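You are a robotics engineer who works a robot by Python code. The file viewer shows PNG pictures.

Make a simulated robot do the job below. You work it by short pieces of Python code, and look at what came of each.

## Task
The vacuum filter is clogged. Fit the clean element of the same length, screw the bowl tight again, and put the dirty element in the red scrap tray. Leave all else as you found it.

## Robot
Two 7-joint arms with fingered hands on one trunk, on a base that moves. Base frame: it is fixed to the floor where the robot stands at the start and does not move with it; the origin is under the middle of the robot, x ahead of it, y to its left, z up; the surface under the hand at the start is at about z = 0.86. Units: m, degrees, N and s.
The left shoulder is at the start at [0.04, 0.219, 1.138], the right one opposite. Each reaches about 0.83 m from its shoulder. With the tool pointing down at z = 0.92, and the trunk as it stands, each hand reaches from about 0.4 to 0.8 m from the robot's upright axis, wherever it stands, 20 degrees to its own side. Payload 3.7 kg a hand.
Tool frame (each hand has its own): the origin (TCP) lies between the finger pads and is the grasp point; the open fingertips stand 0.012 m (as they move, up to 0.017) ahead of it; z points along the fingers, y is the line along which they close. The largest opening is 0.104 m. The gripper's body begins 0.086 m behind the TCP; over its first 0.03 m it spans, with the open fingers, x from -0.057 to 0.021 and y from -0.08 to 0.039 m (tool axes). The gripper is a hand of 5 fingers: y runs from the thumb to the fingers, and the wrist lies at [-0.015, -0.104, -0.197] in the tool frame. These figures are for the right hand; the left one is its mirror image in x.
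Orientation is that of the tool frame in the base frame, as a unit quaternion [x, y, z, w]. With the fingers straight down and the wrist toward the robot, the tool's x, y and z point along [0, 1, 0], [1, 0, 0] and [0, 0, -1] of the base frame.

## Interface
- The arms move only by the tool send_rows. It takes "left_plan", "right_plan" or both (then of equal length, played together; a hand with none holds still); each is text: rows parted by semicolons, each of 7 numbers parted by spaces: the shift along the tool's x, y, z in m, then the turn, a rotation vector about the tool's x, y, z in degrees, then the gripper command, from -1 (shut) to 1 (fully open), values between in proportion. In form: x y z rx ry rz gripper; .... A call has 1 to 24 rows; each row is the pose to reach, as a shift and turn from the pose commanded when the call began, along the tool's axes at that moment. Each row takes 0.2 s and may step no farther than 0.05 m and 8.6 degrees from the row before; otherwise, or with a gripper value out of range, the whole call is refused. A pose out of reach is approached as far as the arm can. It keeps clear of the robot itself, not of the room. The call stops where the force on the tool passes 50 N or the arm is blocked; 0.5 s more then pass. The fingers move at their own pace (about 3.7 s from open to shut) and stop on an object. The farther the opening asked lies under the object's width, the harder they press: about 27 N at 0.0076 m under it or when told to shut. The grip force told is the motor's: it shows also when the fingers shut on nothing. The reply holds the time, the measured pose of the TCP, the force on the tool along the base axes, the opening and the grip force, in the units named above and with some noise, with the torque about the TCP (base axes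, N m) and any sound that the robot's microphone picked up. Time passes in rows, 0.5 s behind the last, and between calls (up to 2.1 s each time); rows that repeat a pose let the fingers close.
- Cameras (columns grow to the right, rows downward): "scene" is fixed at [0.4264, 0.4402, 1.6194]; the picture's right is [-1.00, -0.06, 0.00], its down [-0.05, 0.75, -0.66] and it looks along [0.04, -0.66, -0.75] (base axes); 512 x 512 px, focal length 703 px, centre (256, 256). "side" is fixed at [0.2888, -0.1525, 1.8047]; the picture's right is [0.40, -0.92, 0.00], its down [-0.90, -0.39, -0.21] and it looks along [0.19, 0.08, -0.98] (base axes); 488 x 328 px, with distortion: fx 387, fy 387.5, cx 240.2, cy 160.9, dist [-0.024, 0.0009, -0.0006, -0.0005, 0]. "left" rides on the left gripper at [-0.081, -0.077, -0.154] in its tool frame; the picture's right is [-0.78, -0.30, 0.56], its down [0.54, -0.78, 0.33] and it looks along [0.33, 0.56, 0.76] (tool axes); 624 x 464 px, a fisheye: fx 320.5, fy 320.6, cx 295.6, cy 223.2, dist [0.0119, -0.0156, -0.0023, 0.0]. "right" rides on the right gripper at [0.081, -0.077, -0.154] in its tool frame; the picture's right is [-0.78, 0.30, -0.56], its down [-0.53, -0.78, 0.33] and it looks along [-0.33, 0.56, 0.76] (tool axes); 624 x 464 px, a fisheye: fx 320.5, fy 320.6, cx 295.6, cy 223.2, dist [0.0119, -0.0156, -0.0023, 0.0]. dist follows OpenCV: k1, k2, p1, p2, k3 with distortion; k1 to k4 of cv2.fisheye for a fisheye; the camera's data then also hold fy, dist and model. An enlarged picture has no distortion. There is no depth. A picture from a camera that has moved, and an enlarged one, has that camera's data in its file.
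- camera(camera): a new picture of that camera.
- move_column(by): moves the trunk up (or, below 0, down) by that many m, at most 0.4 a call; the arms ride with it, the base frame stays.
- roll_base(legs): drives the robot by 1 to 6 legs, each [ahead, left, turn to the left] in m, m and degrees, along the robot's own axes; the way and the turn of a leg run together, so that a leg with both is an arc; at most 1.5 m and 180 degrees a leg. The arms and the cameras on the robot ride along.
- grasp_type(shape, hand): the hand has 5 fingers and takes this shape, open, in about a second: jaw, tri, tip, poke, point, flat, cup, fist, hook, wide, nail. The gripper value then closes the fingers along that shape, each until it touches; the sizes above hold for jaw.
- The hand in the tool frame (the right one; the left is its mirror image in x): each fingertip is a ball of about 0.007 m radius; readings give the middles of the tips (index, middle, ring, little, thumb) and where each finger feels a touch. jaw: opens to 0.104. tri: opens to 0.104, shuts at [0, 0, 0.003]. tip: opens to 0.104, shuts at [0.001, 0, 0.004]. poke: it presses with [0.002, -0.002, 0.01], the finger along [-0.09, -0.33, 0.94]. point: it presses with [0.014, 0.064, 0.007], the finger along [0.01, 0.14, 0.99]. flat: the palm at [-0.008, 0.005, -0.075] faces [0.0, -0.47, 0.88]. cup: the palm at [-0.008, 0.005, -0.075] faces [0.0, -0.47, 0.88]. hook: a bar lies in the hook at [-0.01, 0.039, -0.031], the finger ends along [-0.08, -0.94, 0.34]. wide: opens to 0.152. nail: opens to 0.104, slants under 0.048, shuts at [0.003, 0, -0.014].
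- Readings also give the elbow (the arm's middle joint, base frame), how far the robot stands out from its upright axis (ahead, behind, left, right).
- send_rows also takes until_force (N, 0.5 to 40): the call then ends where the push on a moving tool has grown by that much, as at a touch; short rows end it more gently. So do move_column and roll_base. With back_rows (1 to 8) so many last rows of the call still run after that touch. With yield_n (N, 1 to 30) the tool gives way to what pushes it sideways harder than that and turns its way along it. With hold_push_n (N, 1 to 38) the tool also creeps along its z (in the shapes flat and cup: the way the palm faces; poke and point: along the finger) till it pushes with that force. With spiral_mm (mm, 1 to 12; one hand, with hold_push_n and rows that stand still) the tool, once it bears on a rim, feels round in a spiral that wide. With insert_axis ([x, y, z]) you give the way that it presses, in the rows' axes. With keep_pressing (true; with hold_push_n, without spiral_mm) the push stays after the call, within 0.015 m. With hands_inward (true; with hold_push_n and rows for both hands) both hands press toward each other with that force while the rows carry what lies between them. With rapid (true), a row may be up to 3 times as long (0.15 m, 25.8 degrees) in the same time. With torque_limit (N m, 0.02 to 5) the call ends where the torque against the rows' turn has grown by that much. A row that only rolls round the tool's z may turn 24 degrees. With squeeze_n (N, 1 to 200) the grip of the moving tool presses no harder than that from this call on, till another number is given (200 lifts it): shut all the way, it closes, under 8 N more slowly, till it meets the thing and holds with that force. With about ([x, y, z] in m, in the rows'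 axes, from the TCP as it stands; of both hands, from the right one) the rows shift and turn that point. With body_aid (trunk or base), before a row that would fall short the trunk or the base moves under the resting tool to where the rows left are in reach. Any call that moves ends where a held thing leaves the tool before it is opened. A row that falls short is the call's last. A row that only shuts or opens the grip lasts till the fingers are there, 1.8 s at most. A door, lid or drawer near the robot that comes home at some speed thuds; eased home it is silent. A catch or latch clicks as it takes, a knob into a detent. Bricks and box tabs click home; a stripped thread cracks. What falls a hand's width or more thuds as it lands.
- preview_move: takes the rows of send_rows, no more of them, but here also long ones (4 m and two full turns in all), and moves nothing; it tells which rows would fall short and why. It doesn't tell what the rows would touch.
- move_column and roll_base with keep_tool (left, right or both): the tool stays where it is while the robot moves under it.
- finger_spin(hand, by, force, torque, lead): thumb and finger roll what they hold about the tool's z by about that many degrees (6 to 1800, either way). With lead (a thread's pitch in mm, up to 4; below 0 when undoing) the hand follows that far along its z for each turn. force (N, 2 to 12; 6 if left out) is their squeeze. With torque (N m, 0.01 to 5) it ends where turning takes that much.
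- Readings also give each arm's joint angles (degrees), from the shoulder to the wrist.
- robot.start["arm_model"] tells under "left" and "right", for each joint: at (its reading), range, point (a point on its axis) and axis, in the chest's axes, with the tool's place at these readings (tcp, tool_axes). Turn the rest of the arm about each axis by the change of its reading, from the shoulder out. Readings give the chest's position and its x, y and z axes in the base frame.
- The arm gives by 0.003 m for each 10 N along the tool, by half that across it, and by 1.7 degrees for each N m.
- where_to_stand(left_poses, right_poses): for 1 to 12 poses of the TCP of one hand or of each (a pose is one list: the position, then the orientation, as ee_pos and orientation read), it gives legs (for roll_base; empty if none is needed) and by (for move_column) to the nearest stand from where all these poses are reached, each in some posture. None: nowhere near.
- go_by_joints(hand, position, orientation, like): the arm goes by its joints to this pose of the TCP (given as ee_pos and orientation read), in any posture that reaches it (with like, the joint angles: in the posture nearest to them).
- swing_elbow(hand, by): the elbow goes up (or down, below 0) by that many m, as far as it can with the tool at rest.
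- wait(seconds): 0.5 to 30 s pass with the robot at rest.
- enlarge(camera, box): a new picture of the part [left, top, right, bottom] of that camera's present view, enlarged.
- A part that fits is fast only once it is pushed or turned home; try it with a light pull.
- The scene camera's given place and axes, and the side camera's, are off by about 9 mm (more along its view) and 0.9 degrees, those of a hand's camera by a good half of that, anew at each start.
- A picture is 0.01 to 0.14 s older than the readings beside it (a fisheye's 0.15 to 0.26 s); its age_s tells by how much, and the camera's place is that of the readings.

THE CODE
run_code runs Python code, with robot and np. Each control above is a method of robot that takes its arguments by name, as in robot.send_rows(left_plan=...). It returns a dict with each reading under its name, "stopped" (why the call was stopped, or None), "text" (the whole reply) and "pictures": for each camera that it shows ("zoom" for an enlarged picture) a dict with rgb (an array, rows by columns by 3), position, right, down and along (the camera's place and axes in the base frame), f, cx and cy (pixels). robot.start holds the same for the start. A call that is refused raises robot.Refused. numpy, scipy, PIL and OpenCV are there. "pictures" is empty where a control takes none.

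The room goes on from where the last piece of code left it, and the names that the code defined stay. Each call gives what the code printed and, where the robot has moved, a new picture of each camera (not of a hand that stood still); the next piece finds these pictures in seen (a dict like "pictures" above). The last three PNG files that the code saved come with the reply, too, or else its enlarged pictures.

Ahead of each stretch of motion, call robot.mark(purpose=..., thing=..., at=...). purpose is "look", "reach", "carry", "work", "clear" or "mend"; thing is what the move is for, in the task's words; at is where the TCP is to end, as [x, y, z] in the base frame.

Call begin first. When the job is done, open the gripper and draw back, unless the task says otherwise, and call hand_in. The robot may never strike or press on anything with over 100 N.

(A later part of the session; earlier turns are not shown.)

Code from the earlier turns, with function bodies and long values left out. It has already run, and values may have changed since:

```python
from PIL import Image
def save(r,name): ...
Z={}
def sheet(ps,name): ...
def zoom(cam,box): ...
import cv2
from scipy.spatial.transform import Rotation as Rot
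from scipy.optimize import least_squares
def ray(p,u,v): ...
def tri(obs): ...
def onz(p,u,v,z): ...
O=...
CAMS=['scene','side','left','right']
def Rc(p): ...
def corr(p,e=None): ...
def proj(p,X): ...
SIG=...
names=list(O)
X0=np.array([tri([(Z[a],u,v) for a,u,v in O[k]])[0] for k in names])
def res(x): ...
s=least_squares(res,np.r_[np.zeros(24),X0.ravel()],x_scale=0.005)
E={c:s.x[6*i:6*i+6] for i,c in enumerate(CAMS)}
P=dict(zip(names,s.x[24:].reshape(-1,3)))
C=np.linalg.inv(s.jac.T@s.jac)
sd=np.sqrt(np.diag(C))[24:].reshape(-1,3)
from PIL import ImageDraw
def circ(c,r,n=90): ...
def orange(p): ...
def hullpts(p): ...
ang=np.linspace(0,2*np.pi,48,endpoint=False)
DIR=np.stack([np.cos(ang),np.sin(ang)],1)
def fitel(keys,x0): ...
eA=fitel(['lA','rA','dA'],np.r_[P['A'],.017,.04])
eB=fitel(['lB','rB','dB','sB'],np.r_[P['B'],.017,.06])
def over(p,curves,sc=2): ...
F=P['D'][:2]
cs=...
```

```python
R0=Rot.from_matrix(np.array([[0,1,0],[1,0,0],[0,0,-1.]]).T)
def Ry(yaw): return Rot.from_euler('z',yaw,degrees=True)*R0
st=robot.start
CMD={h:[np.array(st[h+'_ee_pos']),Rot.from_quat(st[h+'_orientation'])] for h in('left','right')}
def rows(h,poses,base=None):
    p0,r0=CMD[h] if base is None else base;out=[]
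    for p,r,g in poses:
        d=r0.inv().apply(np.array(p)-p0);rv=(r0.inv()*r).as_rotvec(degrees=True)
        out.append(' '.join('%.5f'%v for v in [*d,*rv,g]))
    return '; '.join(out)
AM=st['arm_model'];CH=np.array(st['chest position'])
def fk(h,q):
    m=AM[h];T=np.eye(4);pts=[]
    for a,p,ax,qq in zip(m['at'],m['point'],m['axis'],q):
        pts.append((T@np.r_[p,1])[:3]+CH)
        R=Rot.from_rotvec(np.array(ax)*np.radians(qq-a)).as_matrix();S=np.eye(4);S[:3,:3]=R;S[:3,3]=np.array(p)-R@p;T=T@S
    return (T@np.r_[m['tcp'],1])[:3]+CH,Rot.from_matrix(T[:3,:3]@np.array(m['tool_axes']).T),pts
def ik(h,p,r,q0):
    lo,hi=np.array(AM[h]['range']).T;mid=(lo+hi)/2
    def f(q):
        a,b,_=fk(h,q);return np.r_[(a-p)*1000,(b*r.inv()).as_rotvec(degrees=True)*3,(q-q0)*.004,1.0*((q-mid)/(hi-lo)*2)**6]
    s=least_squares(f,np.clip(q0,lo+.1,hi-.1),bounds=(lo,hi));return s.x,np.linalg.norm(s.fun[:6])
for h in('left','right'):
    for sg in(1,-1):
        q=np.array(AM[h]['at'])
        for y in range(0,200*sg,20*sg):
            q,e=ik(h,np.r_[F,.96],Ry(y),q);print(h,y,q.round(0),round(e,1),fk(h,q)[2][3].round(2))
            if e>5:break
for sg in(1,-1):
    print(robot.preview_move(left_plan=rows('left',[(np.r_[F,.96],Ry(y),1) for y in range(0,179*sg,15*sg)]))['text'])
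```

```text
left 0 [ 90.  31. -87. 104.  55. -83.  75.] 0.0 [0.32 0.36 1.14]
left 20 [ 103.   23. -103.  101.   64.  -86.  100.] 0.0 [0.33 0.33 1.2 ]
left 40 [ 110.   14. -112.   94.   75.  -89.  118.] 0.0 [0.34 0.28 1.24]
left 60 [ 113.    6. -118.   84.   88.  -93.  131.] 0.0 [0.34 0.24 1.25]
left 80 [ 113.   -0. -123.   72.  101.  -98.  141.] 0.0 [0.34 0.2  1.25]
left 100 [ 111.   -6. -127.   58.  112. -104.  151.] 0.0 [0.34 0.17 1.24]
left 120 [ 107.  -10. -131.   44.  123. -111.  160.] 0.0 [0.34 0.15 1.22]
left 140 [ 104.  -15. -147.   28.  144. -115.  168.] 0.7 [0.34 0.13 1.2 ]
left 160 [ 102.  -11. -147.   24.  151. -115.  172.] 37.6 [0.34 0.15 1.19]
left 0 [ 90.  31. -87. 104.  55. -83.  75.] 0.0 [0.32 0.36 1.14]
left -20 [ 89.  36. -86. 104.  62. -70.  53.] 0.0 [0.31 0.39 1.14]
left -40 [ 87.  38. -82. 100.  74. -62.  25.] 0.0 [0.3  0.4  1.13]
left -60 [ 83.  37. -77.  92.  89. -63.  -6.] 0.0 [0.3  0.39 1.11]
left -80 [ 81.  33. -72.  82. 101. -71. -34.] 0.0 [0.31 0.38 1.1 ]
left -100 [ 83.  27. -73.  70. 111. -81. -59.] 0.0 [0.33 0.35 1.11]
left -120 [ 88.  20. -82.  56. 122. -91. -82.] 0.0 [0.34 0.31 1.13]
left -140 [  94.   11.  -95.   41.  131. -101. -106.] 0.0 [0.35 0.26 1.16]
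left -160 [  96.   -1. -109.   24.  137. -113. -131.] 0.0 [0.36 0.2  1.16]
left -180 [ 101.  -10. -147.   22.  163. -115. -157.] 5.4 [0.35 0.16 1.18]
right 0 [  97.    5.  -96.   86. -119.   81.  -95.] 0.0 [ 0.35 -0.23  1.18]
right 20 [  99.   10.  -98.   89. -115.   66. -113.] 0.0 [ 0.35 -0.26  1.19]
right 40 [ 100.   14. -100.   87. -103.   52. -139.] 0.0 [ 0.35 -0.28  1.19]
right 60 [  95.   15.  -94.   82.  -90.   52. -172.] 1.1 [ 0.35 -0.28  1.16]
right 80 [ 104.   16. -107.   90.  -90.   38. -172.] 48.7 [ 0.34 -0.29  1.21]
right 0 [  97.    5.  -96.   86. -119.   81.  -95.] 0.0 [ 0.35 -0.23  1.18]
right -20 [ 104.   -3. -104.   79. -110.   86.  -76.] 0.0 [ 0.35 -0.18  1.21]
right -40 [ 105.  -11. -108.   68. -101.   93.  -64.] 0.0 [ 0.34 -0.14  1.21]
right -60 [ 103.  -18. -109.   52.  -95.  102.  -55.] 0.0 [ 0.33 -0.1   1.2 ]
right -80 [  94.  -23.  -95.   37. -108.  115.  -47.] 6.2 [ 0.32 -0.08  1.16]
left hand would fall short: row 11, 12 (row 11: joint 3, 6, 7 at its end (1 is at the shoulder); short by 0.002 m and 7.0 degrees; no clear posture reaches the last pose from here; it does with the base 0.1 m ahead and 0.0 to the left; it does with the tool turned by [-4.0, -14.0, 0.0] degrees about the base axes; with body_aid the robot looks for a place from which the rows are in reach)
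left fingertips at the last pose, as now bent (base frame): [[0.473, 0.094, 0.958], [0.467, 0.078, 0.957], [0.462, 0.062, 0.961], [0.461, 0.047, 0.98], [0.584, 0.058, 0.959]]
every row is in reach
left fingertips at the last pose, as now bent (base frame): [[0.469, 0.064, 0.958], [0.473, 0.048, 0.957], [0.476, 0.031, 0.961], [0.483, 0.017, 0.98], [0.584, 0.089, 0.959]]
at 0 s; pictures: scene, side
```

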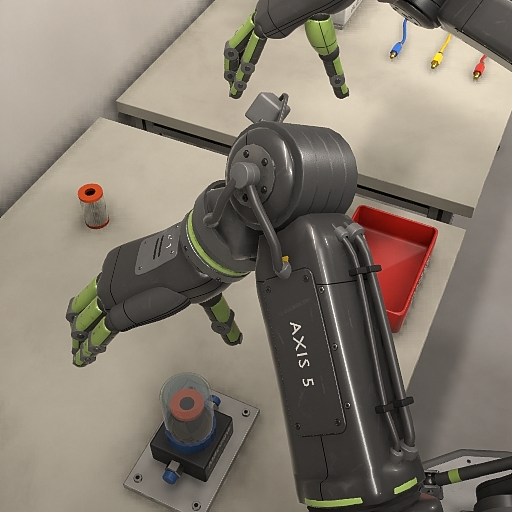

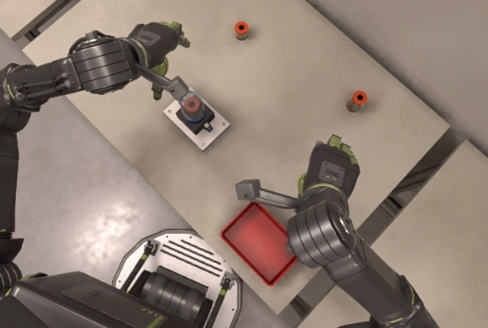

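```python
G={'left':1.0,'right':1.0};LAST={'r':st}
def gv(w): return float(np.clip(w/.052-1,-1,1))
def yawof(r): 
    y=r.apply([0,1,0]);return np.degrees(np.arctan2(y[1],y[0]))
def rep(r,h):
    LAST['r']=r
    R=Rot.from_quat(r[h+'_orientation'])
    print(h,'t',r['time_s'],'pos',r[h+'_ee_pos'],'yaw %.1f'%yawof(R),'z',R.apply([0,0,1]).round(3),'F',r[h+'_wrist_force'],'T',r[h+'_wrist_torque'],'w',r[h+'_width'],'gf',r[h+'_gripper_force'],'stop',r['stopped'])
    for k in r:
        if k not in st and (not k.startswith('right' if h=='left' else 'left')): print('   ',k,r[k])
def sync(h,r=None):
    r=r or LAST['r'];CMD[h]=[np.array(r[h+'_ee_pos']),Rot.from_quat(r[h+'_orientation'])]
def send(plans,**kw):
    r=robot.send_rows(**{h+'_plan':rows(h,ps) for h,ps in plans.items()},**kw)
    for h,ps in plans.items():
        CMD[h]=[np.array(ps[-1][0]),ps[-1][1]];G[h]=ps[-1][2];rep(r,h)
        if r['stopped']: sync(h,r)
    return r
def prof(n,ramp=3):
    w=np.array([min(1,(i+1)/(ramp+.5),(n-i)/(ramp+.5)) for i in range(n)]);return np.cumsum(w)/w.sum()
def path(h,pts,R1,g=None,n=None,v=.035,w=8.3):
    # Bezier curve from the commanded pose through the control points, turning on the way
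    from math import comb
    p0,r0=CMD[h];C=np.array([p0]+[np.array(p) for p in pts]);k=len(C)-1
    t=np.linspace(0,1,400);B=sum(comb(k,i)*((1-t)**(k-i)*t**i)[:,None]*C[i] for i in range(k+1))
    L=np.r_[0,np.cumsum(np.linalg.norm(np.diff(B,axis=0),axis=1))];rv=(r0.inv()*R1).as_rotvec();a=np.degrees(np.linalg.norm(rv))
    if n is None:
        for n in range(2,60):
            m=np.diff(np.r_[0,prof(n)]).max()
            if m*L[-1]<=v and m*a<=w:break
    g=G[h] if g is None else g
    return [(np.array([np.interp(s*L[-1],L,B[:,j]) for j in range(3)]),r0*Rot.from_rotvec(rv*s),g) for s in prof(n)]
robot.mark(purpose='reach',thing='filter bowl',at=[float(F[0]),float(F[1]),0.963])
r=robot.grasp_type(shape='tri',hand='left');rep(r,'left');print(r['left_fingertips'])
pl=path('left',[np.r_[F,1.02]],Ry(-135),gv(.08));print(len(pl))
r=send({'left':pl});print(r['text'])
```

```text
left t 0.9 pos [0.5322, 0.0969, 1.1285] yaw 0.0 z [-0.001  0.001 -1.   ] F [-0.5, -0.5, -0.5] T [0.01, -0.06, -0.02] w 0.1019 gf 0.0 stop None
[[-0.008, 0.0576, 0.0028], [0.0088, 0.0592, 0.0046], [0.0249, -0.0077, -0.0501], [0.0356, -0.0086, -0.0565], [0.0003, -0.0585, 0.0013]]
19
left t 5.6 pos [0.5287, 0.0736, 1.0209] yaw -134.9 z [ 0.002  0.004 -1.   ] F [0.1, -0.3, -0.1] T [0.02, 0.04, -0.04] w 0.0798 gf 0.0 stop None
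    left joints allow a turn about the tool's z of [10.0, -260.0]
time_s: 5.6
left_ee_pos: [0.5287, 0.0736, 1.0209]
left_orientation: [0.924, -0.382, 0.0, -0.002]
left_wrist_force: [0.1, -0.3, -0.1]
left_wrist_torque: [0.02, 0.04, -0.04]
left_width: 0.0798
left_gripper_force: 0.0
left_shape: tri
left_fingertips: [[-0.0088, 0.0469, 0.0047], [0.0084, 0.0464, 0.004], [0.0256, -0.0078, -0.056], [0.0351, -0.0083, -0.0623], [-0.0008, -0.0486, 0.0026]]
left_joint angles: [89.3, 11.1, -64.7, 44.2, 109.7, -112.1, -91.5]
left_elbow: [0.3544, 0.2646, 1.1423]
right_ee_pos: [0.4364, -0.2225, 1.1547]
right_orientation: [0.707, 0.707, 0.0, -0.001]
right_wrist_force: [0.8, 0.1, 0.7]
right_wrist_torque: [0.02, -0.02, -0.01]
right_width: 0.1039
right_gripper_force: 0.1
right_shape: jaw
right_fingertips: [[0.0058, 0.058, 0.0033], [-0.0107, 0.059, 0.0036], [-0.028, 0.059, 0.0001], [-0.0436, 0.0571, -0.0187], [0.0002, -0.0591, 0.0018]]
right_joint angles: [93.1, 49.0, -47.1, 115.5, -103.8, 112.9, -124.6]
right_elbow: [0.2556, -0.4527, 1.1633]
left joints allow a turn about the tool's z of: [10.0, -260.0]
trunk travel left (down, up): [-0.375, 0.096]
robot x, y, heading: [0.0006, -0.0037, 0.0]
stands out: [0.673, 0.359, 0.339, 0.528]
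chest position: [0.003, -0.0014, 1.138]
chest axes: [[1.0, 0.0, -0.0027], [0.0, 1.0, 0.001], [0.0027, -0.001, 1.0]]
at 6 s; pictures: scene, left, side
```

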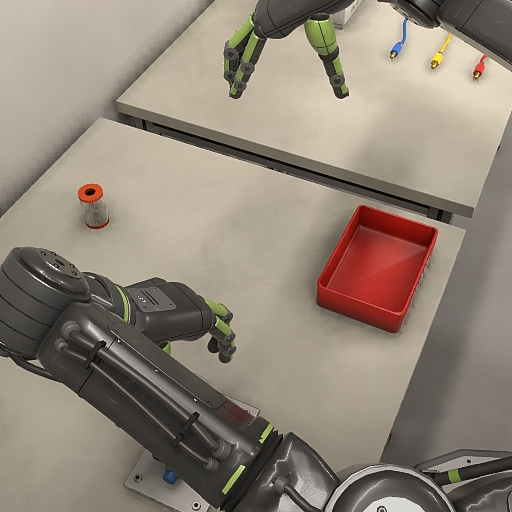

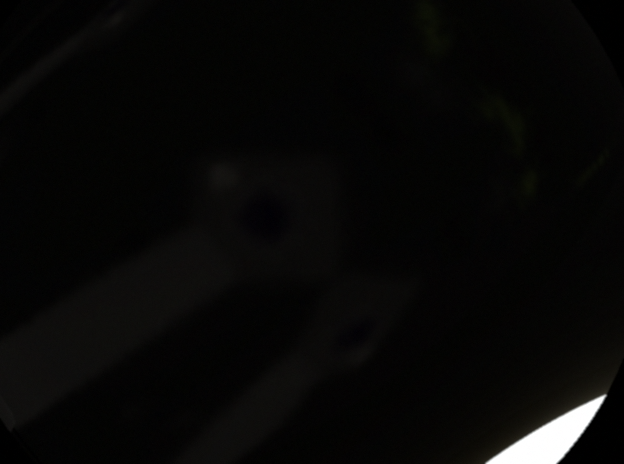

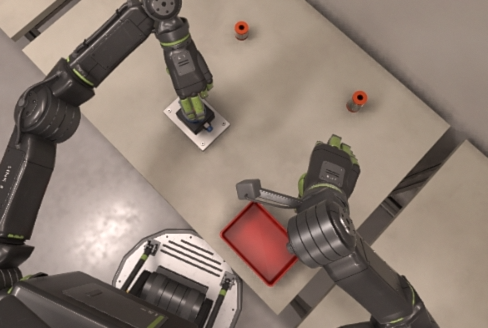

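```python
def zoomc(cam,box):
    p=zoom(cam,box);p['cam']=cam;return p
def tips(r,h): return Rot.from_quat(r[h+'_orientation']).apply(r[h+'_fingertips'])+r[h+'_ee_pos']
def ball(p,c,rad=.007):
    d=c-p['position'];d/=np.linalg.norm(d);a=np.cross(d,[0,0,1]);a/=np.linalg.norm(a);b=np.cross(d,a);t=np.linspace(0,2*np.pi,24)
    return c+rad*(np.outer(np.cos(t),a)+np.outer(np.sin(t),b))
r1=r;T=tips(r,'left');print(T)
Z['r1']=zoomc('right',[0,50,120,190]);Z['s1']=zoomc('scene',[150,290,260,400]);Z['d1']=zoomc('side',[165,75,225,135])
for k,n in zip(['r1','s1','d1'],'abc'):
    p=Z[k];over(p,[(ball(p,T[i]),'yellow') for i in(0,1,4)]+[(circ([*F,.982],.0265),'cyan')]).save(n+'.png')
```

```text
[[0.4894 0.0466 1.016 ]
 [0.5019 0.0348 1.0167]
 [0.5522 0.0608 1.0769]
 [0.5593 0.0545 1.0832]
 [0.5625 0.1086 1.0185]]
at 6 s; pictures: a.png, b.png, c.png
```

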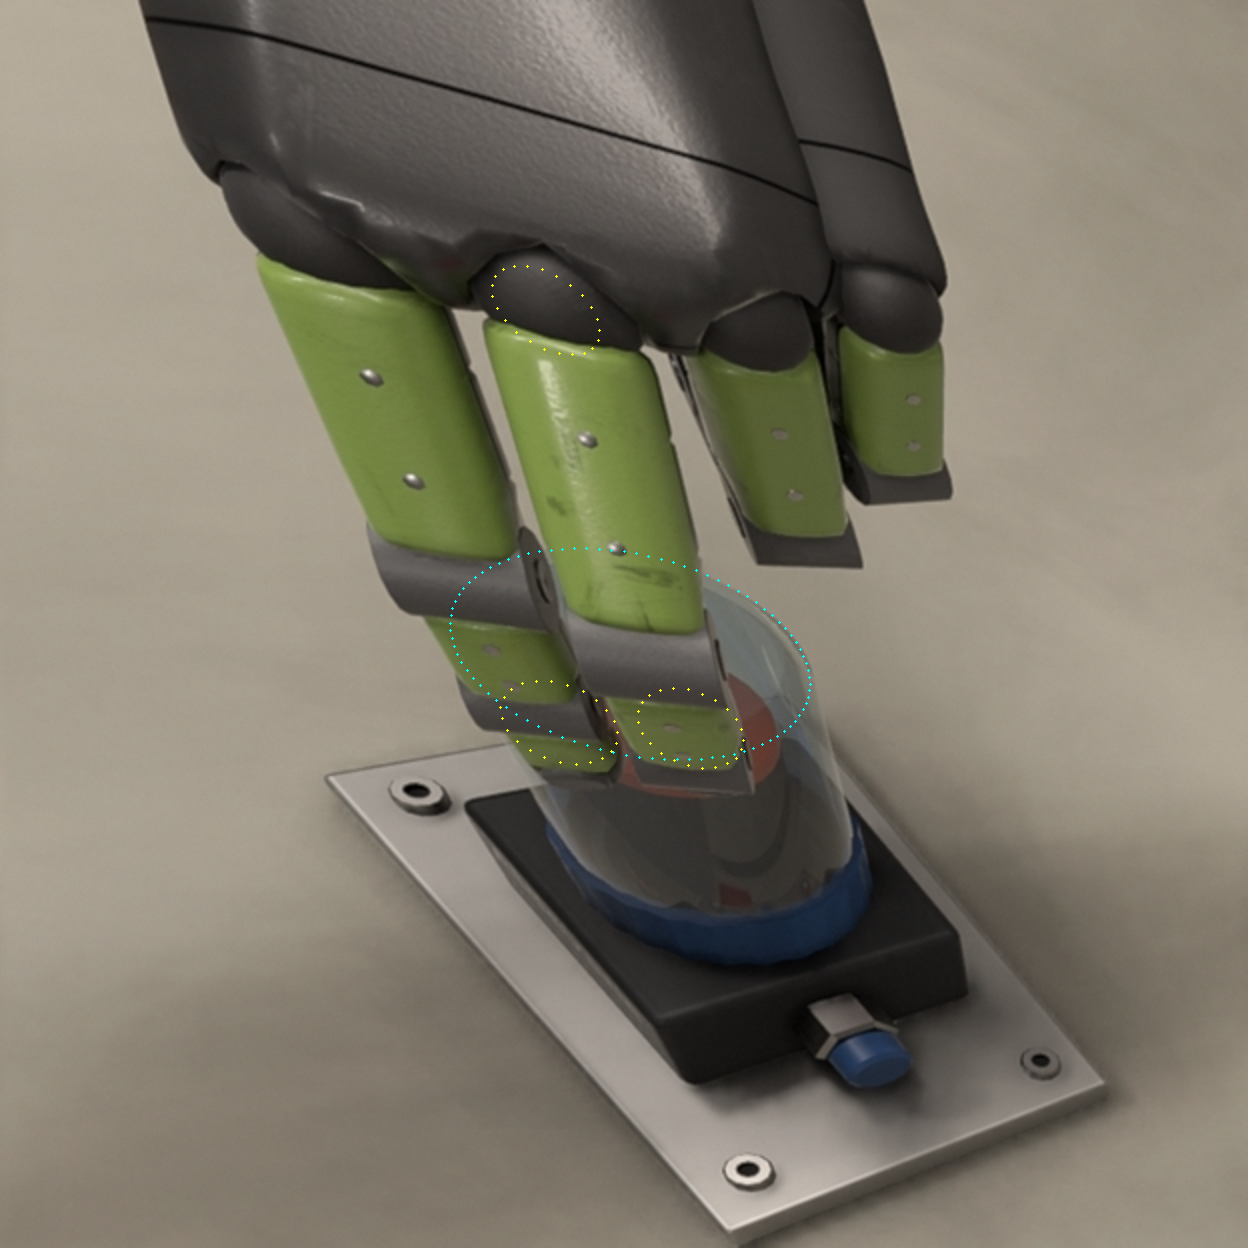

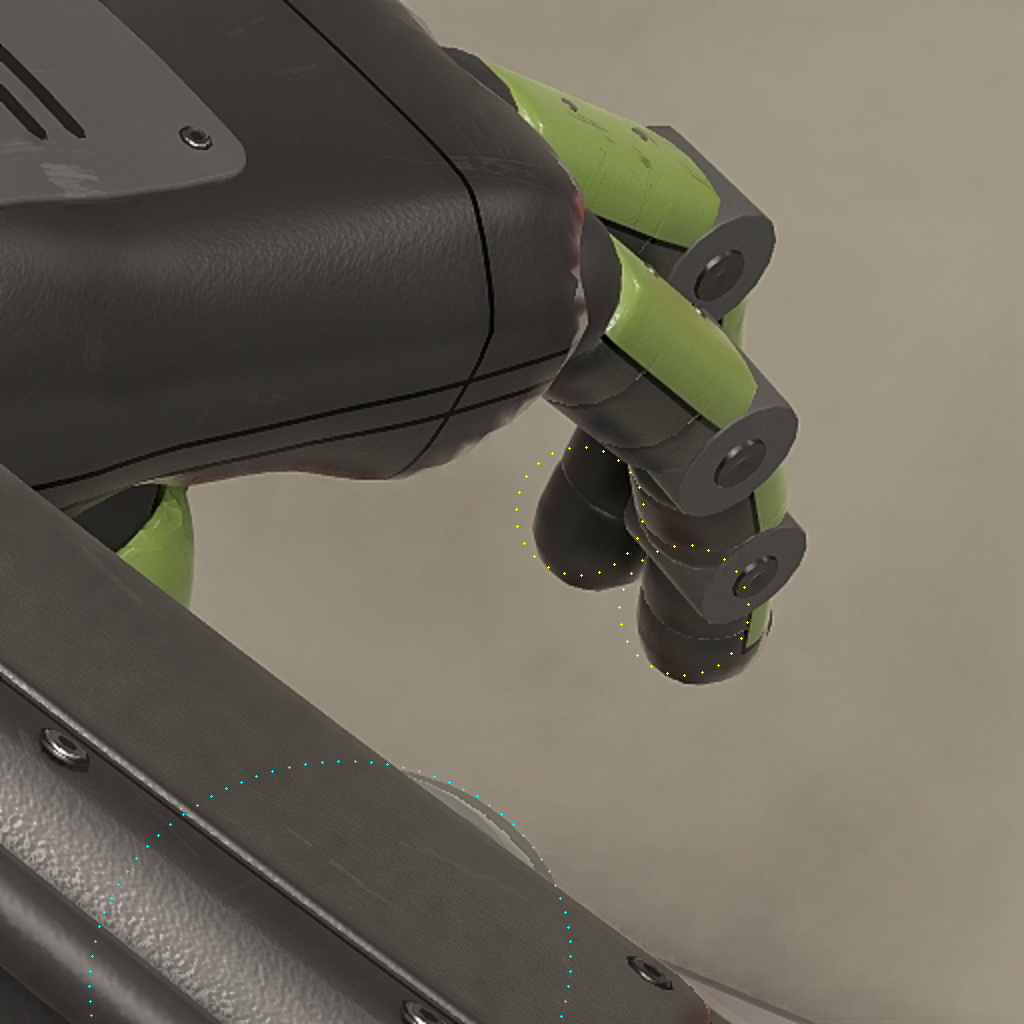

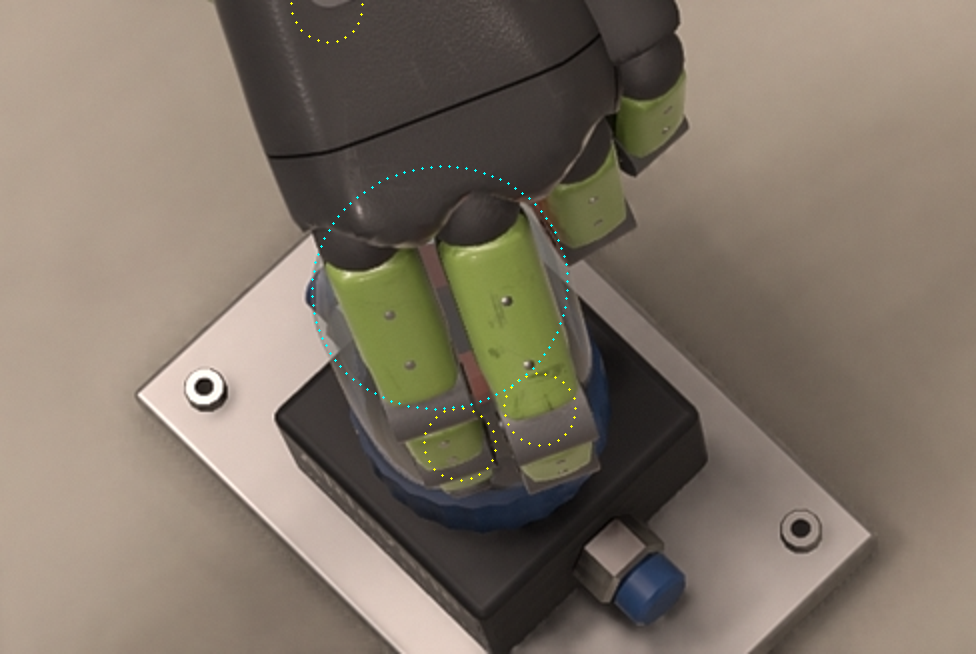

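```python
F=np.array([.529,.073])
sync('left',r1)
r=send({'left':path('left',[np.r_[F,.966]],Ry(-105),gv(.08),n=7)});r2=r
print(r['left_joint angles'],r['left_fingertips'])
```

```text
left t 7.5 pos [0.5283, 0.0717, 0.9664] yaw -104.9 z [-0.004 -0.003 -1.   ] F [-0.1, 0.1, 0.3] T [0.04, 0.01, -0.01] w 0.0798 gf 0.1 stop None
    left joints allow a turn about the tool's z of [50.0, -240.0]
[82.0, 25.3, -69.3, 67.7, 109.8, -86.2, -62.6] [[-0.0088, 0.0469, 0.0047], [0.0084, 0.0464, 0.004], [0.0256, -0.0078, -0.056], [0.0351, -0.0083, -0.0623], [-0.0008, -0.0486, 0.0026]]
at 7 s; pictures: scene, left, side
```

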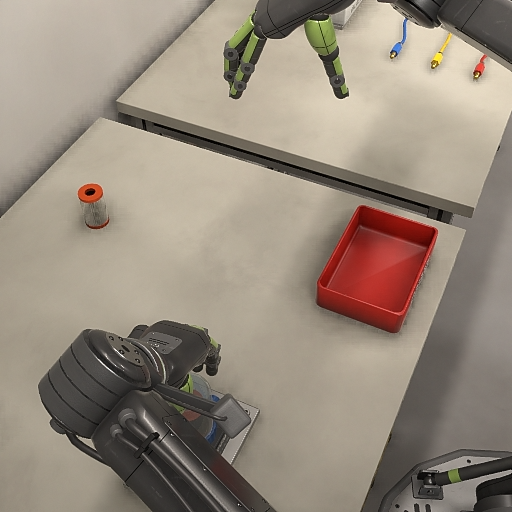

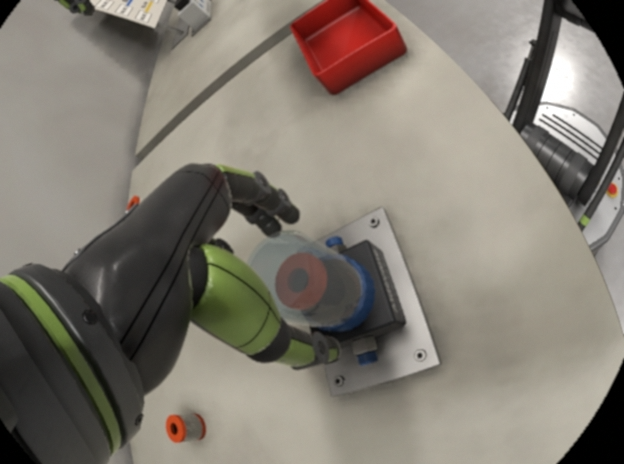

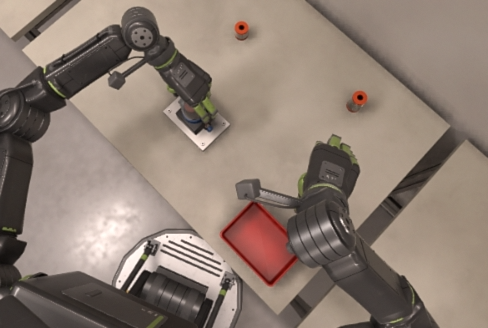

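```python
Z['l2']=zoomc('left',[240,195,450,405]);Z['l2A']=zoomc('left',[150,392,220,462]);Z['l2t']=zoomc('left',[280,0,420,110])
for k,n in zip(['l2','l2A','l2t'],'abc'):
    p=Z[k];print(p['position'],p['along']);over(p,[]).save(n+'.png')
for k in names: print(k,proj(corr(Z['l2']),P[k])*2)
print(proj(corr(Z['l2A']),P['A'])*2, proj(corr(Z['l2']),tips(r2,'left'))*2)
```

```text
[0.4708 0.1681 1.123 ] [ 0.1771 -0.6255 -0.76  ]
[0.4708 0.1681 1.123 ] [ 0.1771 -0.6255 -0.76  ]
[0.4708 0.1681 1.123 ] [ 0.1771 -0.6255 -0.76  ]
s1 [[712.2343 134.473 ]]
s2 [[377.799  297.1698]]
s3 [[1003.4539  859.0127]]
s4 [[552.1687 978.9361]]
D [[345.2342 420.8079]]
A [[-405.3411 1373.5879]]
B [[-554.4658   44.54  ]]
c1 [[760.2538  63.5142]]
c2 [[336.4097 276.5341]]
c3 [[1140.1213  931.2305]]
c4 [[ 525.1236 1080.4243]]
tc [[  756.5425 -1314.508 ]]
t1 [[  905.66   -1002.3595]]
t2 [[  657.57   -1293.4016]]
t3 [[ 299.306  -969.5938]]
[[583.4722 550.1832]] [[ 287.6336  102.7409]
 [ 195.1762  168.5749]
 [-159.8587  487.4256]
 [-273.0841  525.8846]
 [ 474.9418  798.5901]]
at 7 s; pictures: a.png, b.png, c.png
```

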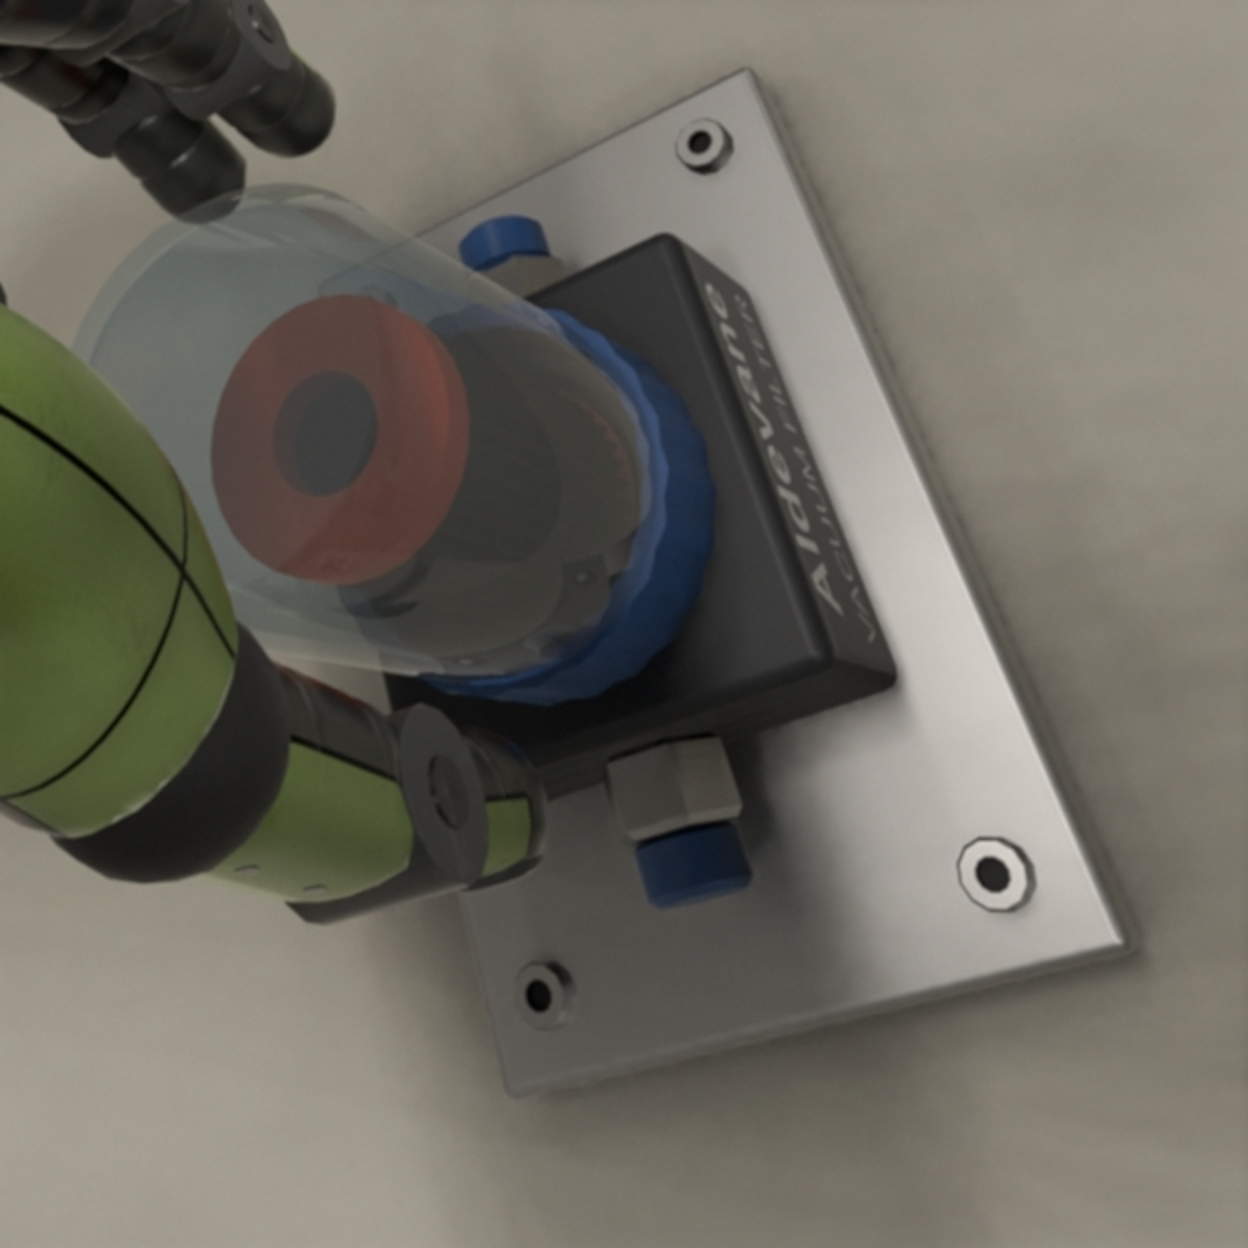

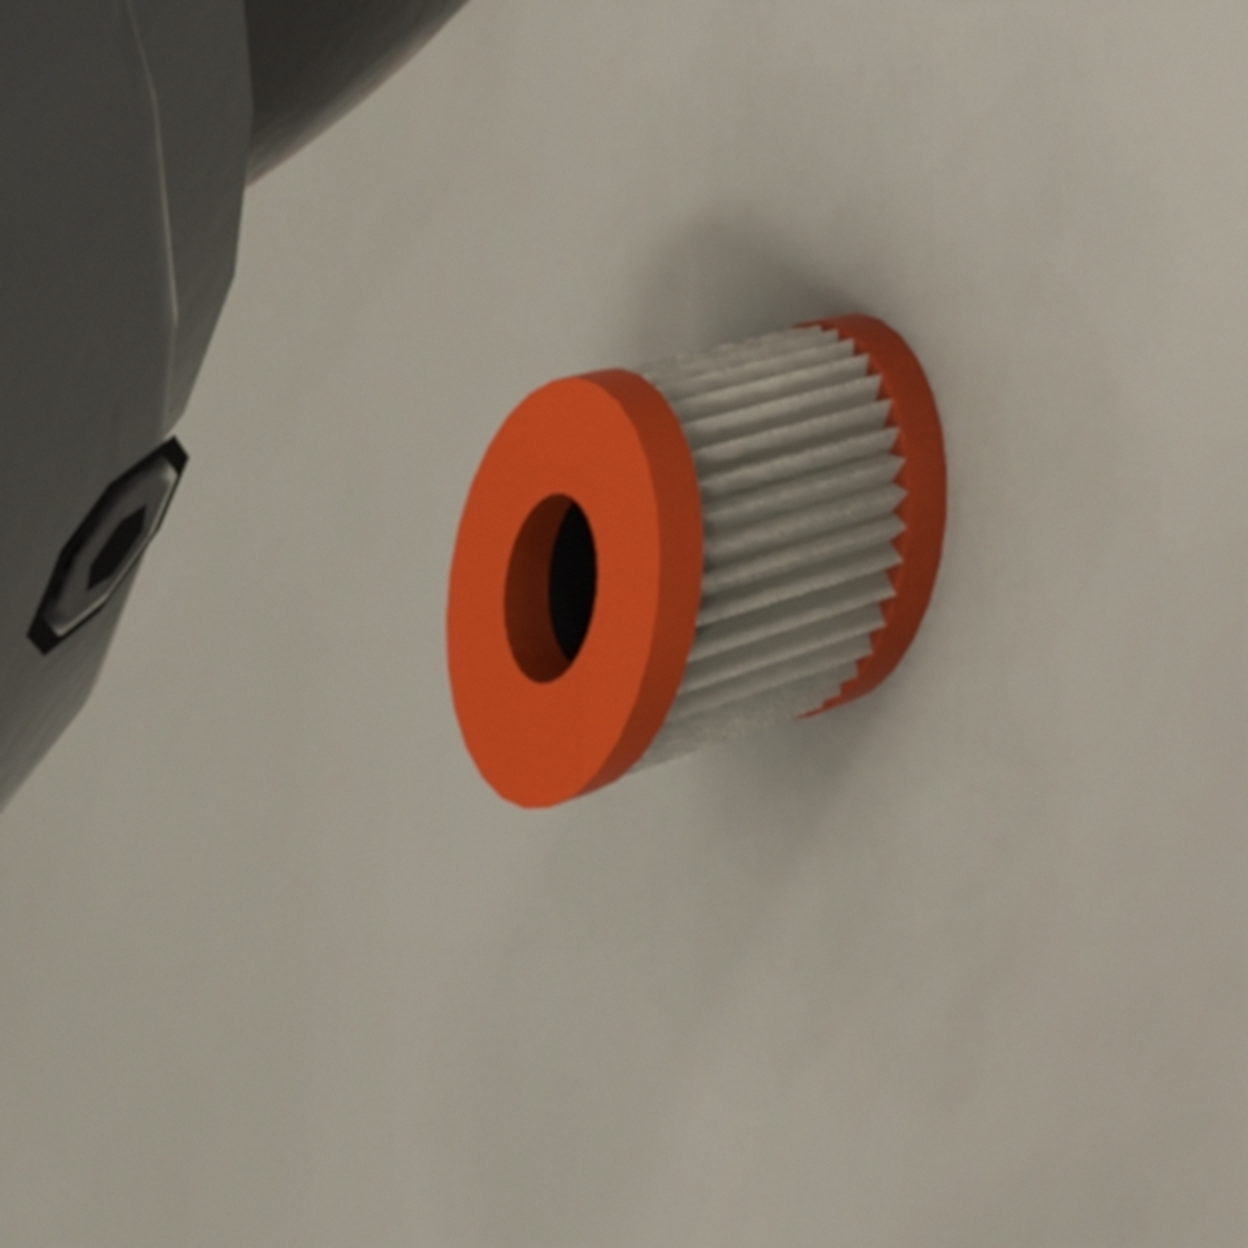

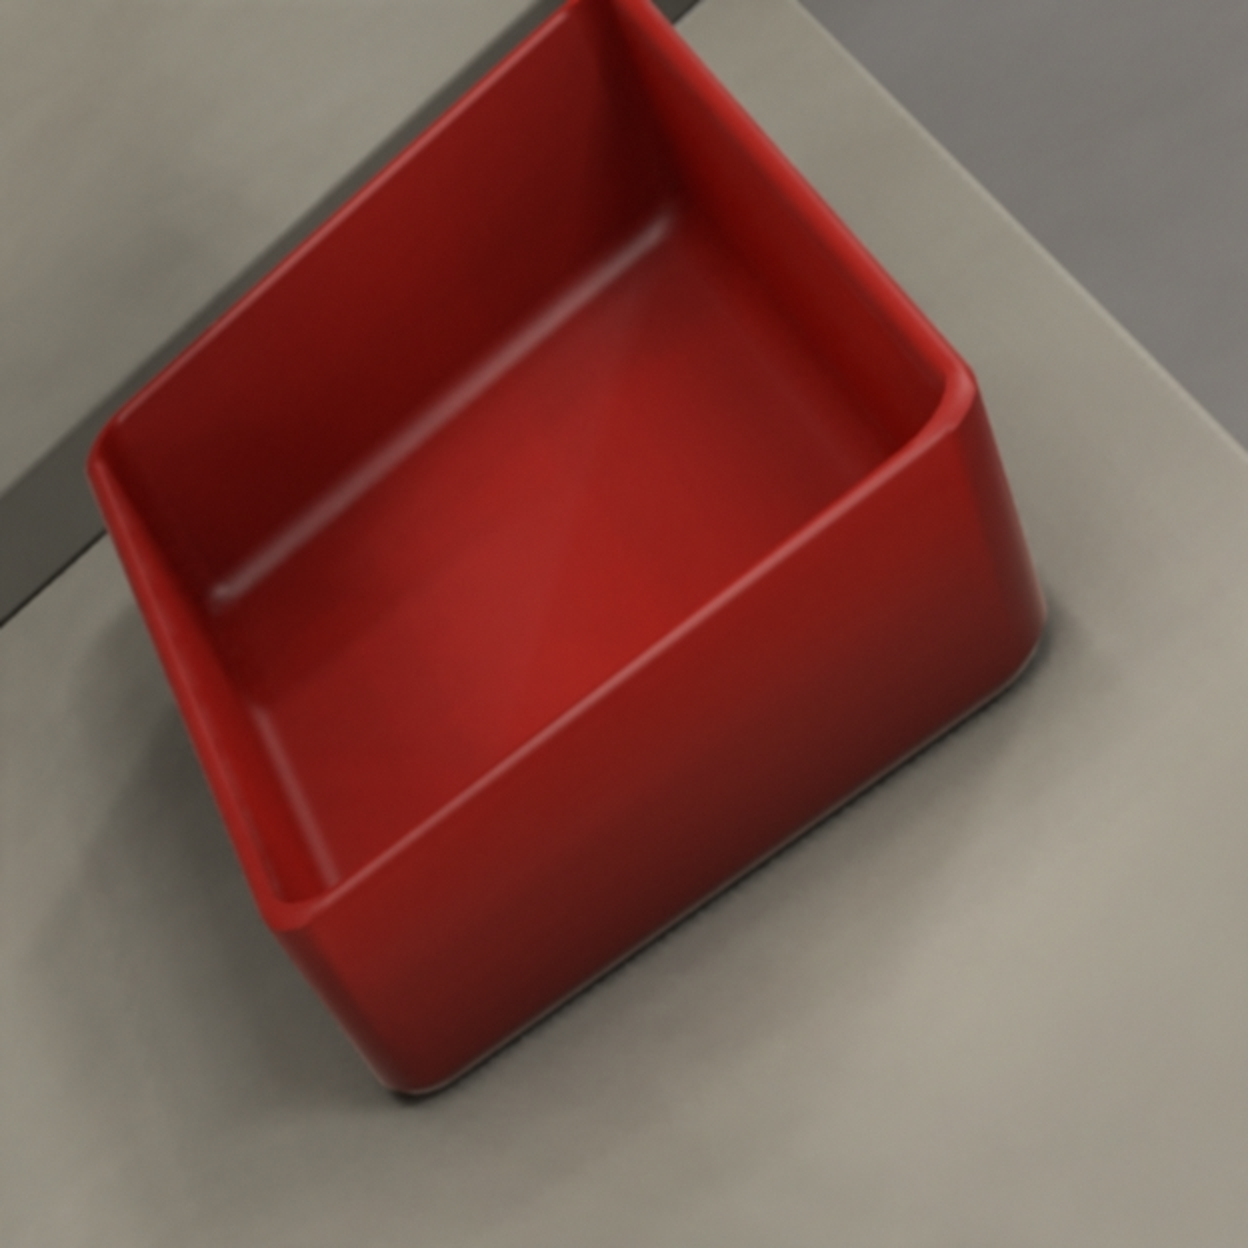

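```python
for k,(u,v) in {'s1':(700,142),'s3':(992,873),'s4':(539,995),'D':(325,433),'c1':(749,70),'c3':(1127,945),'c4':(509,1096)}.items(): O[k].append(('l2',u/2,v/2))
O['A'].append(('l2A',551/2,588/2));O['t1'].append(('l2t',965/2,395/2));O['t3'].append(('l2t',98/2,445/2))
O['t4']=[('l2t',290/2,918/2),('rt',422,68),('dt',227,30)]
T2=tips(r2,'left');T1=tips(r1,'left')
K=[('l2',287/2,108/2,T2[0]),('l2',197/2,173/2,T2[1]),('l2',472/2,805/2,T2[4]),('s1',596/2,524/2,T1[1]),('s1',702/2,620/2,T1[0])]
def shot(a): return tuple(np.round(Z[a]['position'],3))
def BA():
    global E,P,names,SH
    names=list(O);X0=np.array([tri([(corr(Z[a]),u,v) for a,u,v in O[k]])[0] for k in names])
    shots=sorted({shot(a) for a in [a for k in names for a,_,_ in O[k]]+[k[0] for k in K] if Z[a]['cam'] in('left','right')});ns=len(shots)
    def res(x):
        e={c:x[6*i:6*i+6] for i,c in enumerate(CAMS)};sh=x[24:24+6*ns].reshape(-1,6);Pn=x[24+6*ns:].reshape(-1,3);r=[];cache={}
        def cam(a):
            if a not in cache: cache[a]=corr(Z[a],e[Z[a]['cam']]+(sh[shots.index(shot(a))] if shot(a) in shots else 0))
            return cache[a]
        for c in CAMS: r+=list(e[c]/SIG[c])
        r+=list((sh/[.0003,.0003,.0003,.001,.001,.001]).ravel())
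        for k,X in zip(names,Pn):
            for a,u,v in O[k]:
                o,d=ray(cam(a),u,v);w=X-o;r+=list((w-d*(w@d))/(0.002 if k in('t1','t2','t3','t4') else 0.0003))
        for a,u,v,X in K:
            o,d=ray(cam(a),u,v);w=X-o;r+=list((w-d*(w@d))/0.0007)
        z=lambda *ks:Pn[[names.index(k) for k in ks],2]
        for g,sg in((z('s1','s2','s3','s4'),.0002),(z('c1','c2','c3','c4'),.0002),(z('t1','t2','t3','t4'),.0005),(z('A','B','tc')-[.036,.06,0],.0005)): r+=list((g-g.mean())/sg)
        return np.array(r)
    s=least_squares(res,np.r_[np.concatenate([E[c] for c in CAMS]),np.zeros(6*ns),X0.ravel()],x_scale=0.005,max_nfev=8)
    E={c:s.x[6*i:6*i+6] for i,c in enumerate(CAMS)};P=dict(zip(names,s.x[24+6*ns:].reshape(-1,3)));SH=dict(zip(shots,s.x[24:24+6*ns].reshape(-1,6)))
    sd=np.sqrt(np.diag(np.linalg.inv(s.jac.T@s.jac)))[24+6*ns:].reshape(-1,3)
    print(s.cost,len(s.fun),E)
    for k,d in zip(names,sd): print(k,P[k],d,tri([(corr(Z[a]),u,v) for a,u,v in O[k]])[1])
BA()
```

```text
26.909446768623035 258 {'scene': array([-0.0041, -0.0021,  0.0069, -0.0019, -0.0046,  0.008 ]), 'side': array([ 0.0008,  0.0015, -0.0003, -0.0036, -0.0033,  0.0086]), 'left': array([ 0.0008,  0.0025, -0.006 ,  0.006 , -0.0026,  0.0038]), 'right': array([-0.0011, -0.0051,  0.0082,  0.0079, -0.0057, -0.0042])}
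s1 [0.4722 0.0297 0.8746] [0.0004 0.0005 0.0011] [0.0003, 0.0004, 0.0001, 0.0, 0.0003]
s2 [0.5401 0.0021 0.8746] [0.0004 0.0006 0.0011] [0.0001, 0.0002, 0.0002, 0.0001]
s3 [0.518  0.1434 0.8745] [0.0004 0.0004 0.0011] [0.0004, 0.0005, 0.0003, 0.0001, 0.0002]
s4 [0.5857 0.1162 0.8745] [0.0005 0.0005 0.0011] [0.0001, 0.0003, 0.0002, 0.0002]
D [0.5291 0.073  0.9656] [0.0003 0.0004 0.0009] [0.0001, 0.0003, 0.0001, 0.0003, 0.0003]
A [0.7915 0.0594 0.8953] [0.0011 0.0009 0.0012] [0.0008, 0.0002, 0.0002, 0.0005]
B [ 0.7164 -0.2841  0.9197] [0.0013 0.0016 0.0012] [0.0003, 0.0002, 0.0001, 0.0001]
c1 [0.4568 0.0229 0.8687] [0.0004 0.0005 0.0012] [0.0004, 0.0003, 0.0003, 0.0002, 0.0003]
c2 [ 0.5461 -0.013   0.8687] [0.0005 0.0006 0.0012] [0.0003, 0.0001, 0.0004]
c3 [0.5112 0.1592 0.8687] [0.0004 0.0005 0.0012] [0.0002, 0.0002, 0.0002, 0.0002]
c4 [0.6016 0.1232 0.8688] [0.0005 0.0005 0.0012] [0.0002, 0.0006, 0.0004, 0.0003]
tc [ 0.1699 -0.2929  0.8599] [0.0016 0.0018 0.0012] [0.0002, 0.0002]
t1 [ 0.2855 -0.101   0.905 ] [0.0014 0.0016 0.0017] [0.0011, 0.0014, 0.0015, 0.0009]
t2 [ 0.2257 -0.2471  0.905 ] [0.0018 0.002  0.0017] [0.0007, 0.0008, 0.0001]
t3 [ 0.3288 -0.2887  0.905 ] [0.0017 0.0024 0.0017] [0.0002, 0.0009, 0.0007]
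t4 [ 0.3886 -0.1428  0.905 ] [0.0014 0.0017 0.0017] [0.0003, 0.0003, 0.0004]
at 7 s; pictures: none, as the robot has not moved
```

```python
F=P['D'][:2].copy()
sync('left',r2);CMD['left'][0]=np.array([.5282,.072,.966])
pl=path('left',[np.r_[F,.966]],Ry(-105),gv(.04),n=3);pl+=pl[-1:]*5
r=send({'left':pl});print(r['text'])
```

```text
left t 9.6 pos [0.5277, 0.0726, 0.9662] yaw -104.9 z [ 0.004 -0.003 -1.   ] F [-0.5, -3.2, 0.9] T [-0.04, 0.04, 0.04] w 0.0454 gf 17.5 stop None
    left_mean force [-0.62, -2.32, 0.73]
    left_touch [[-0.0072, 0.0247, 0.0035], [0.0078, 0.0269, 0.0042], None, None, [0.0003, -0.0278, 0.0027]]
    left joints allow a turn about the tool's z of [50.0, -240.0]
time_s: 9.6
left_ee_pos: [0.5277, 0.0726, 0.9662]
left_orientation: [0.991, -0.13, 0.002, 0.001]
left_wrist_force: [-0.5, -3.2, 0.9]
left_mean force: [-0.62, -2.32, 0.73]
left_wrist_torque: [-0.04, 0.04, 0.04]
left_width: 0.0454
left_gripper_force: 17.5
left_shape: tri
left_fingertips: [[-0.0098, 0.0294, 0.0044], [0.0081, 0.0303, 0.0043], [0.0247, -0.0063, -0.0656], [0.0372, -0.0064, -0.0702], [-0.0008, -0.0326, 0.0029]]
left_touch: [[-0.0072, 0.0247, 0.0035], [0.0078, 0.0269, 0.0042], -, -, [0.0003, -0.0278, 0.0027]]
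left_joint angles: [81.8, 25.7, -69.1, 68.3, 109.6, -85.9, -62.8]
left_elbow: [0.3317, 0.3401, 1.1026]
right_ee_pos: [0.436, -0.2232, 1.1546]
right_orientation: [0.707, 0.707, 0.0, -0.001]
right_wrist_force: [0.0, 0.1, 0.0]
right_mean force: [-0.05, -0.05, -0.04]
right_wrist_torque: [0.01, 0.03, -0.01]
right_width: 0.1039
right_gripper_force: 0.1
right_shape: jaw
right_fingertips: [[0.0058, 0.058, 0.0033], [-0.0107, 0.059, 0.0036], [-0.028, 0.059, 0.0001], [-0.0436, 0.0571, -0.0187], [0.0002, -0.0591, 0.0018]]
right_joint angles: [93.0, 49.0, -47.1, 115.5, -103.9, 112.8, -124.6]
right_elbow: [0.2556, -0.4527, 1.1633]
left joints allow a turn about the tool's z of: [50.0, -240.0]
trunk travel left (down, up): [-0.375, 0.096]
robot x, y, heading: [0.0006, -0.0037, 0.0]
stands out: [0.623, 0.359, 0.415, 0.528]
chest position: [0.0027, -0.0017, 1.1385]
chest axes: [[1.0, -0.0001, -0.0023], [0.0001, 1.0, 0.0012], [0.0023, -0.0012, 1.0]]
at 10 s; pictures: scene, left, side
```

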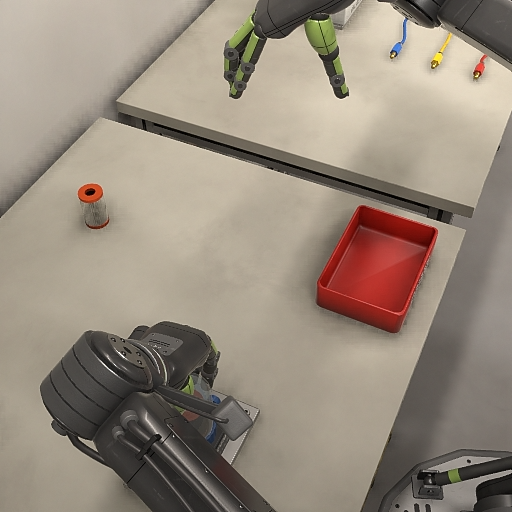

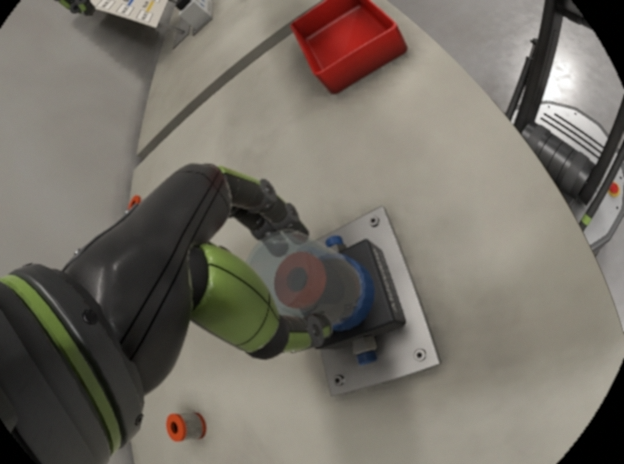

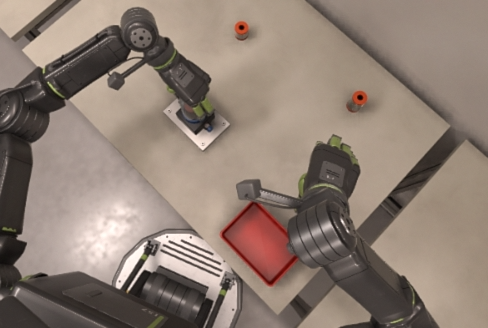

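```python
robot.mark(purpose='work',thing='filter bowl (unscrew)',at=[float(F[0]),float(F[1]),0.968])
pl=[(np.r_[F,.966],Ry(y),gv(.03)) for y in(-104.5,-103,-100,-97,-94)]
r=send({'left':pl});print(r['left_fingertips'])
```

```text
left t 10.9 pos [0.5254, 0.0728, 0.9661] yaw -94.9 z [-0.002  0.    -1.   ] F [-2.8, -2.4, 0.0] T [-0.14, -0.02, -0.37] w 0.0406 gf 26.7 stop None
    left_touch [[-0.0077, 0.0252, 0.0041], [0.0075, 0.0261, 0.004], None, None, [0.0032, -0.0272, 0.0032]]
    left joints allow a turn about the tool's z of [60.0, -230.0]
[[-0.0096, 0.0276, 0.0045], [0.0069, 0.0308, 0.0039], [0.0251, -0.0034, -0.0654], [0.0372, -0.0064, -0.0702], [0.0027, -0.0326, 0.0024]]
at 11 s; pictures: scene, left, side
```

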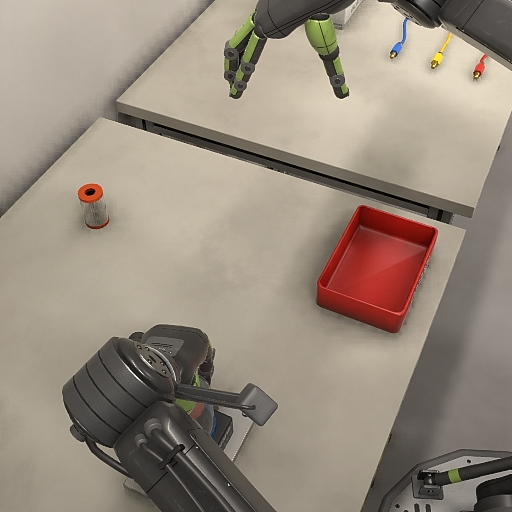

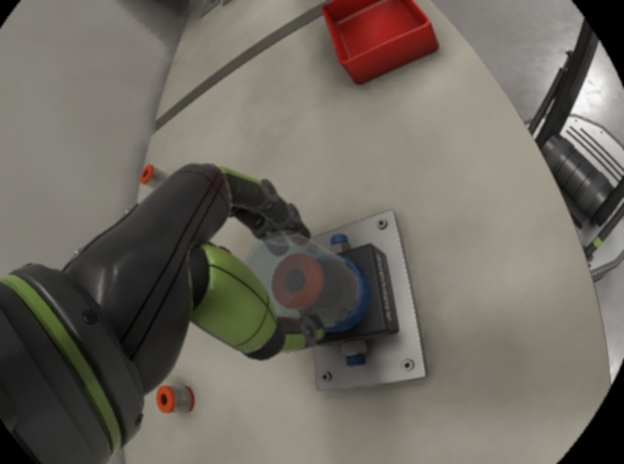

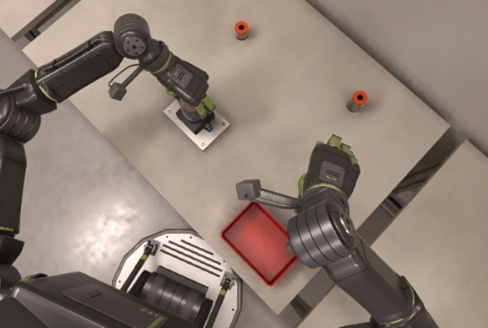

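```python
RB=[15,120,75,170]
ring=[zoomc('right',RB)]
pl=[(np.r_[F,.966],Ry(y),gv(.03)) for y in np.arange(-90,-59,5)]
r=send({'left':pl});print(r['left_fingertips'])
ring.append(zoomc('right',RB));sheet(ring[-2:],'a.png')
```

```text
left t 12.7 pos [0.529, 0.0709, 0.9654] yaw -60.2 z [ 0.007 -0.002 -1.   ] F [2.3, -3.2, 0.0] T [0.0, 0.0, 0.0] w 0.0403 gf 27.2 stop None
    left_touch [[-0.0066, 0.0255, 0.0045], [0.0088, 0.0256, 0.0039], None, None, [-0.002, -0.028, 0.0033]]
    left joints allow a turn about the tool's z of [100.0, -200.0]
[[-0.008, 0.0297, 0.0033], [0.0088, 0.0278, 0.0037], [0.0251, -0.0034, -0.0654], [0.0372, -0.0064, -0.0702], [-0.0024, -0.0325, 0.0029]]
at 13 s; pictures: scene, left, side, a.png
```

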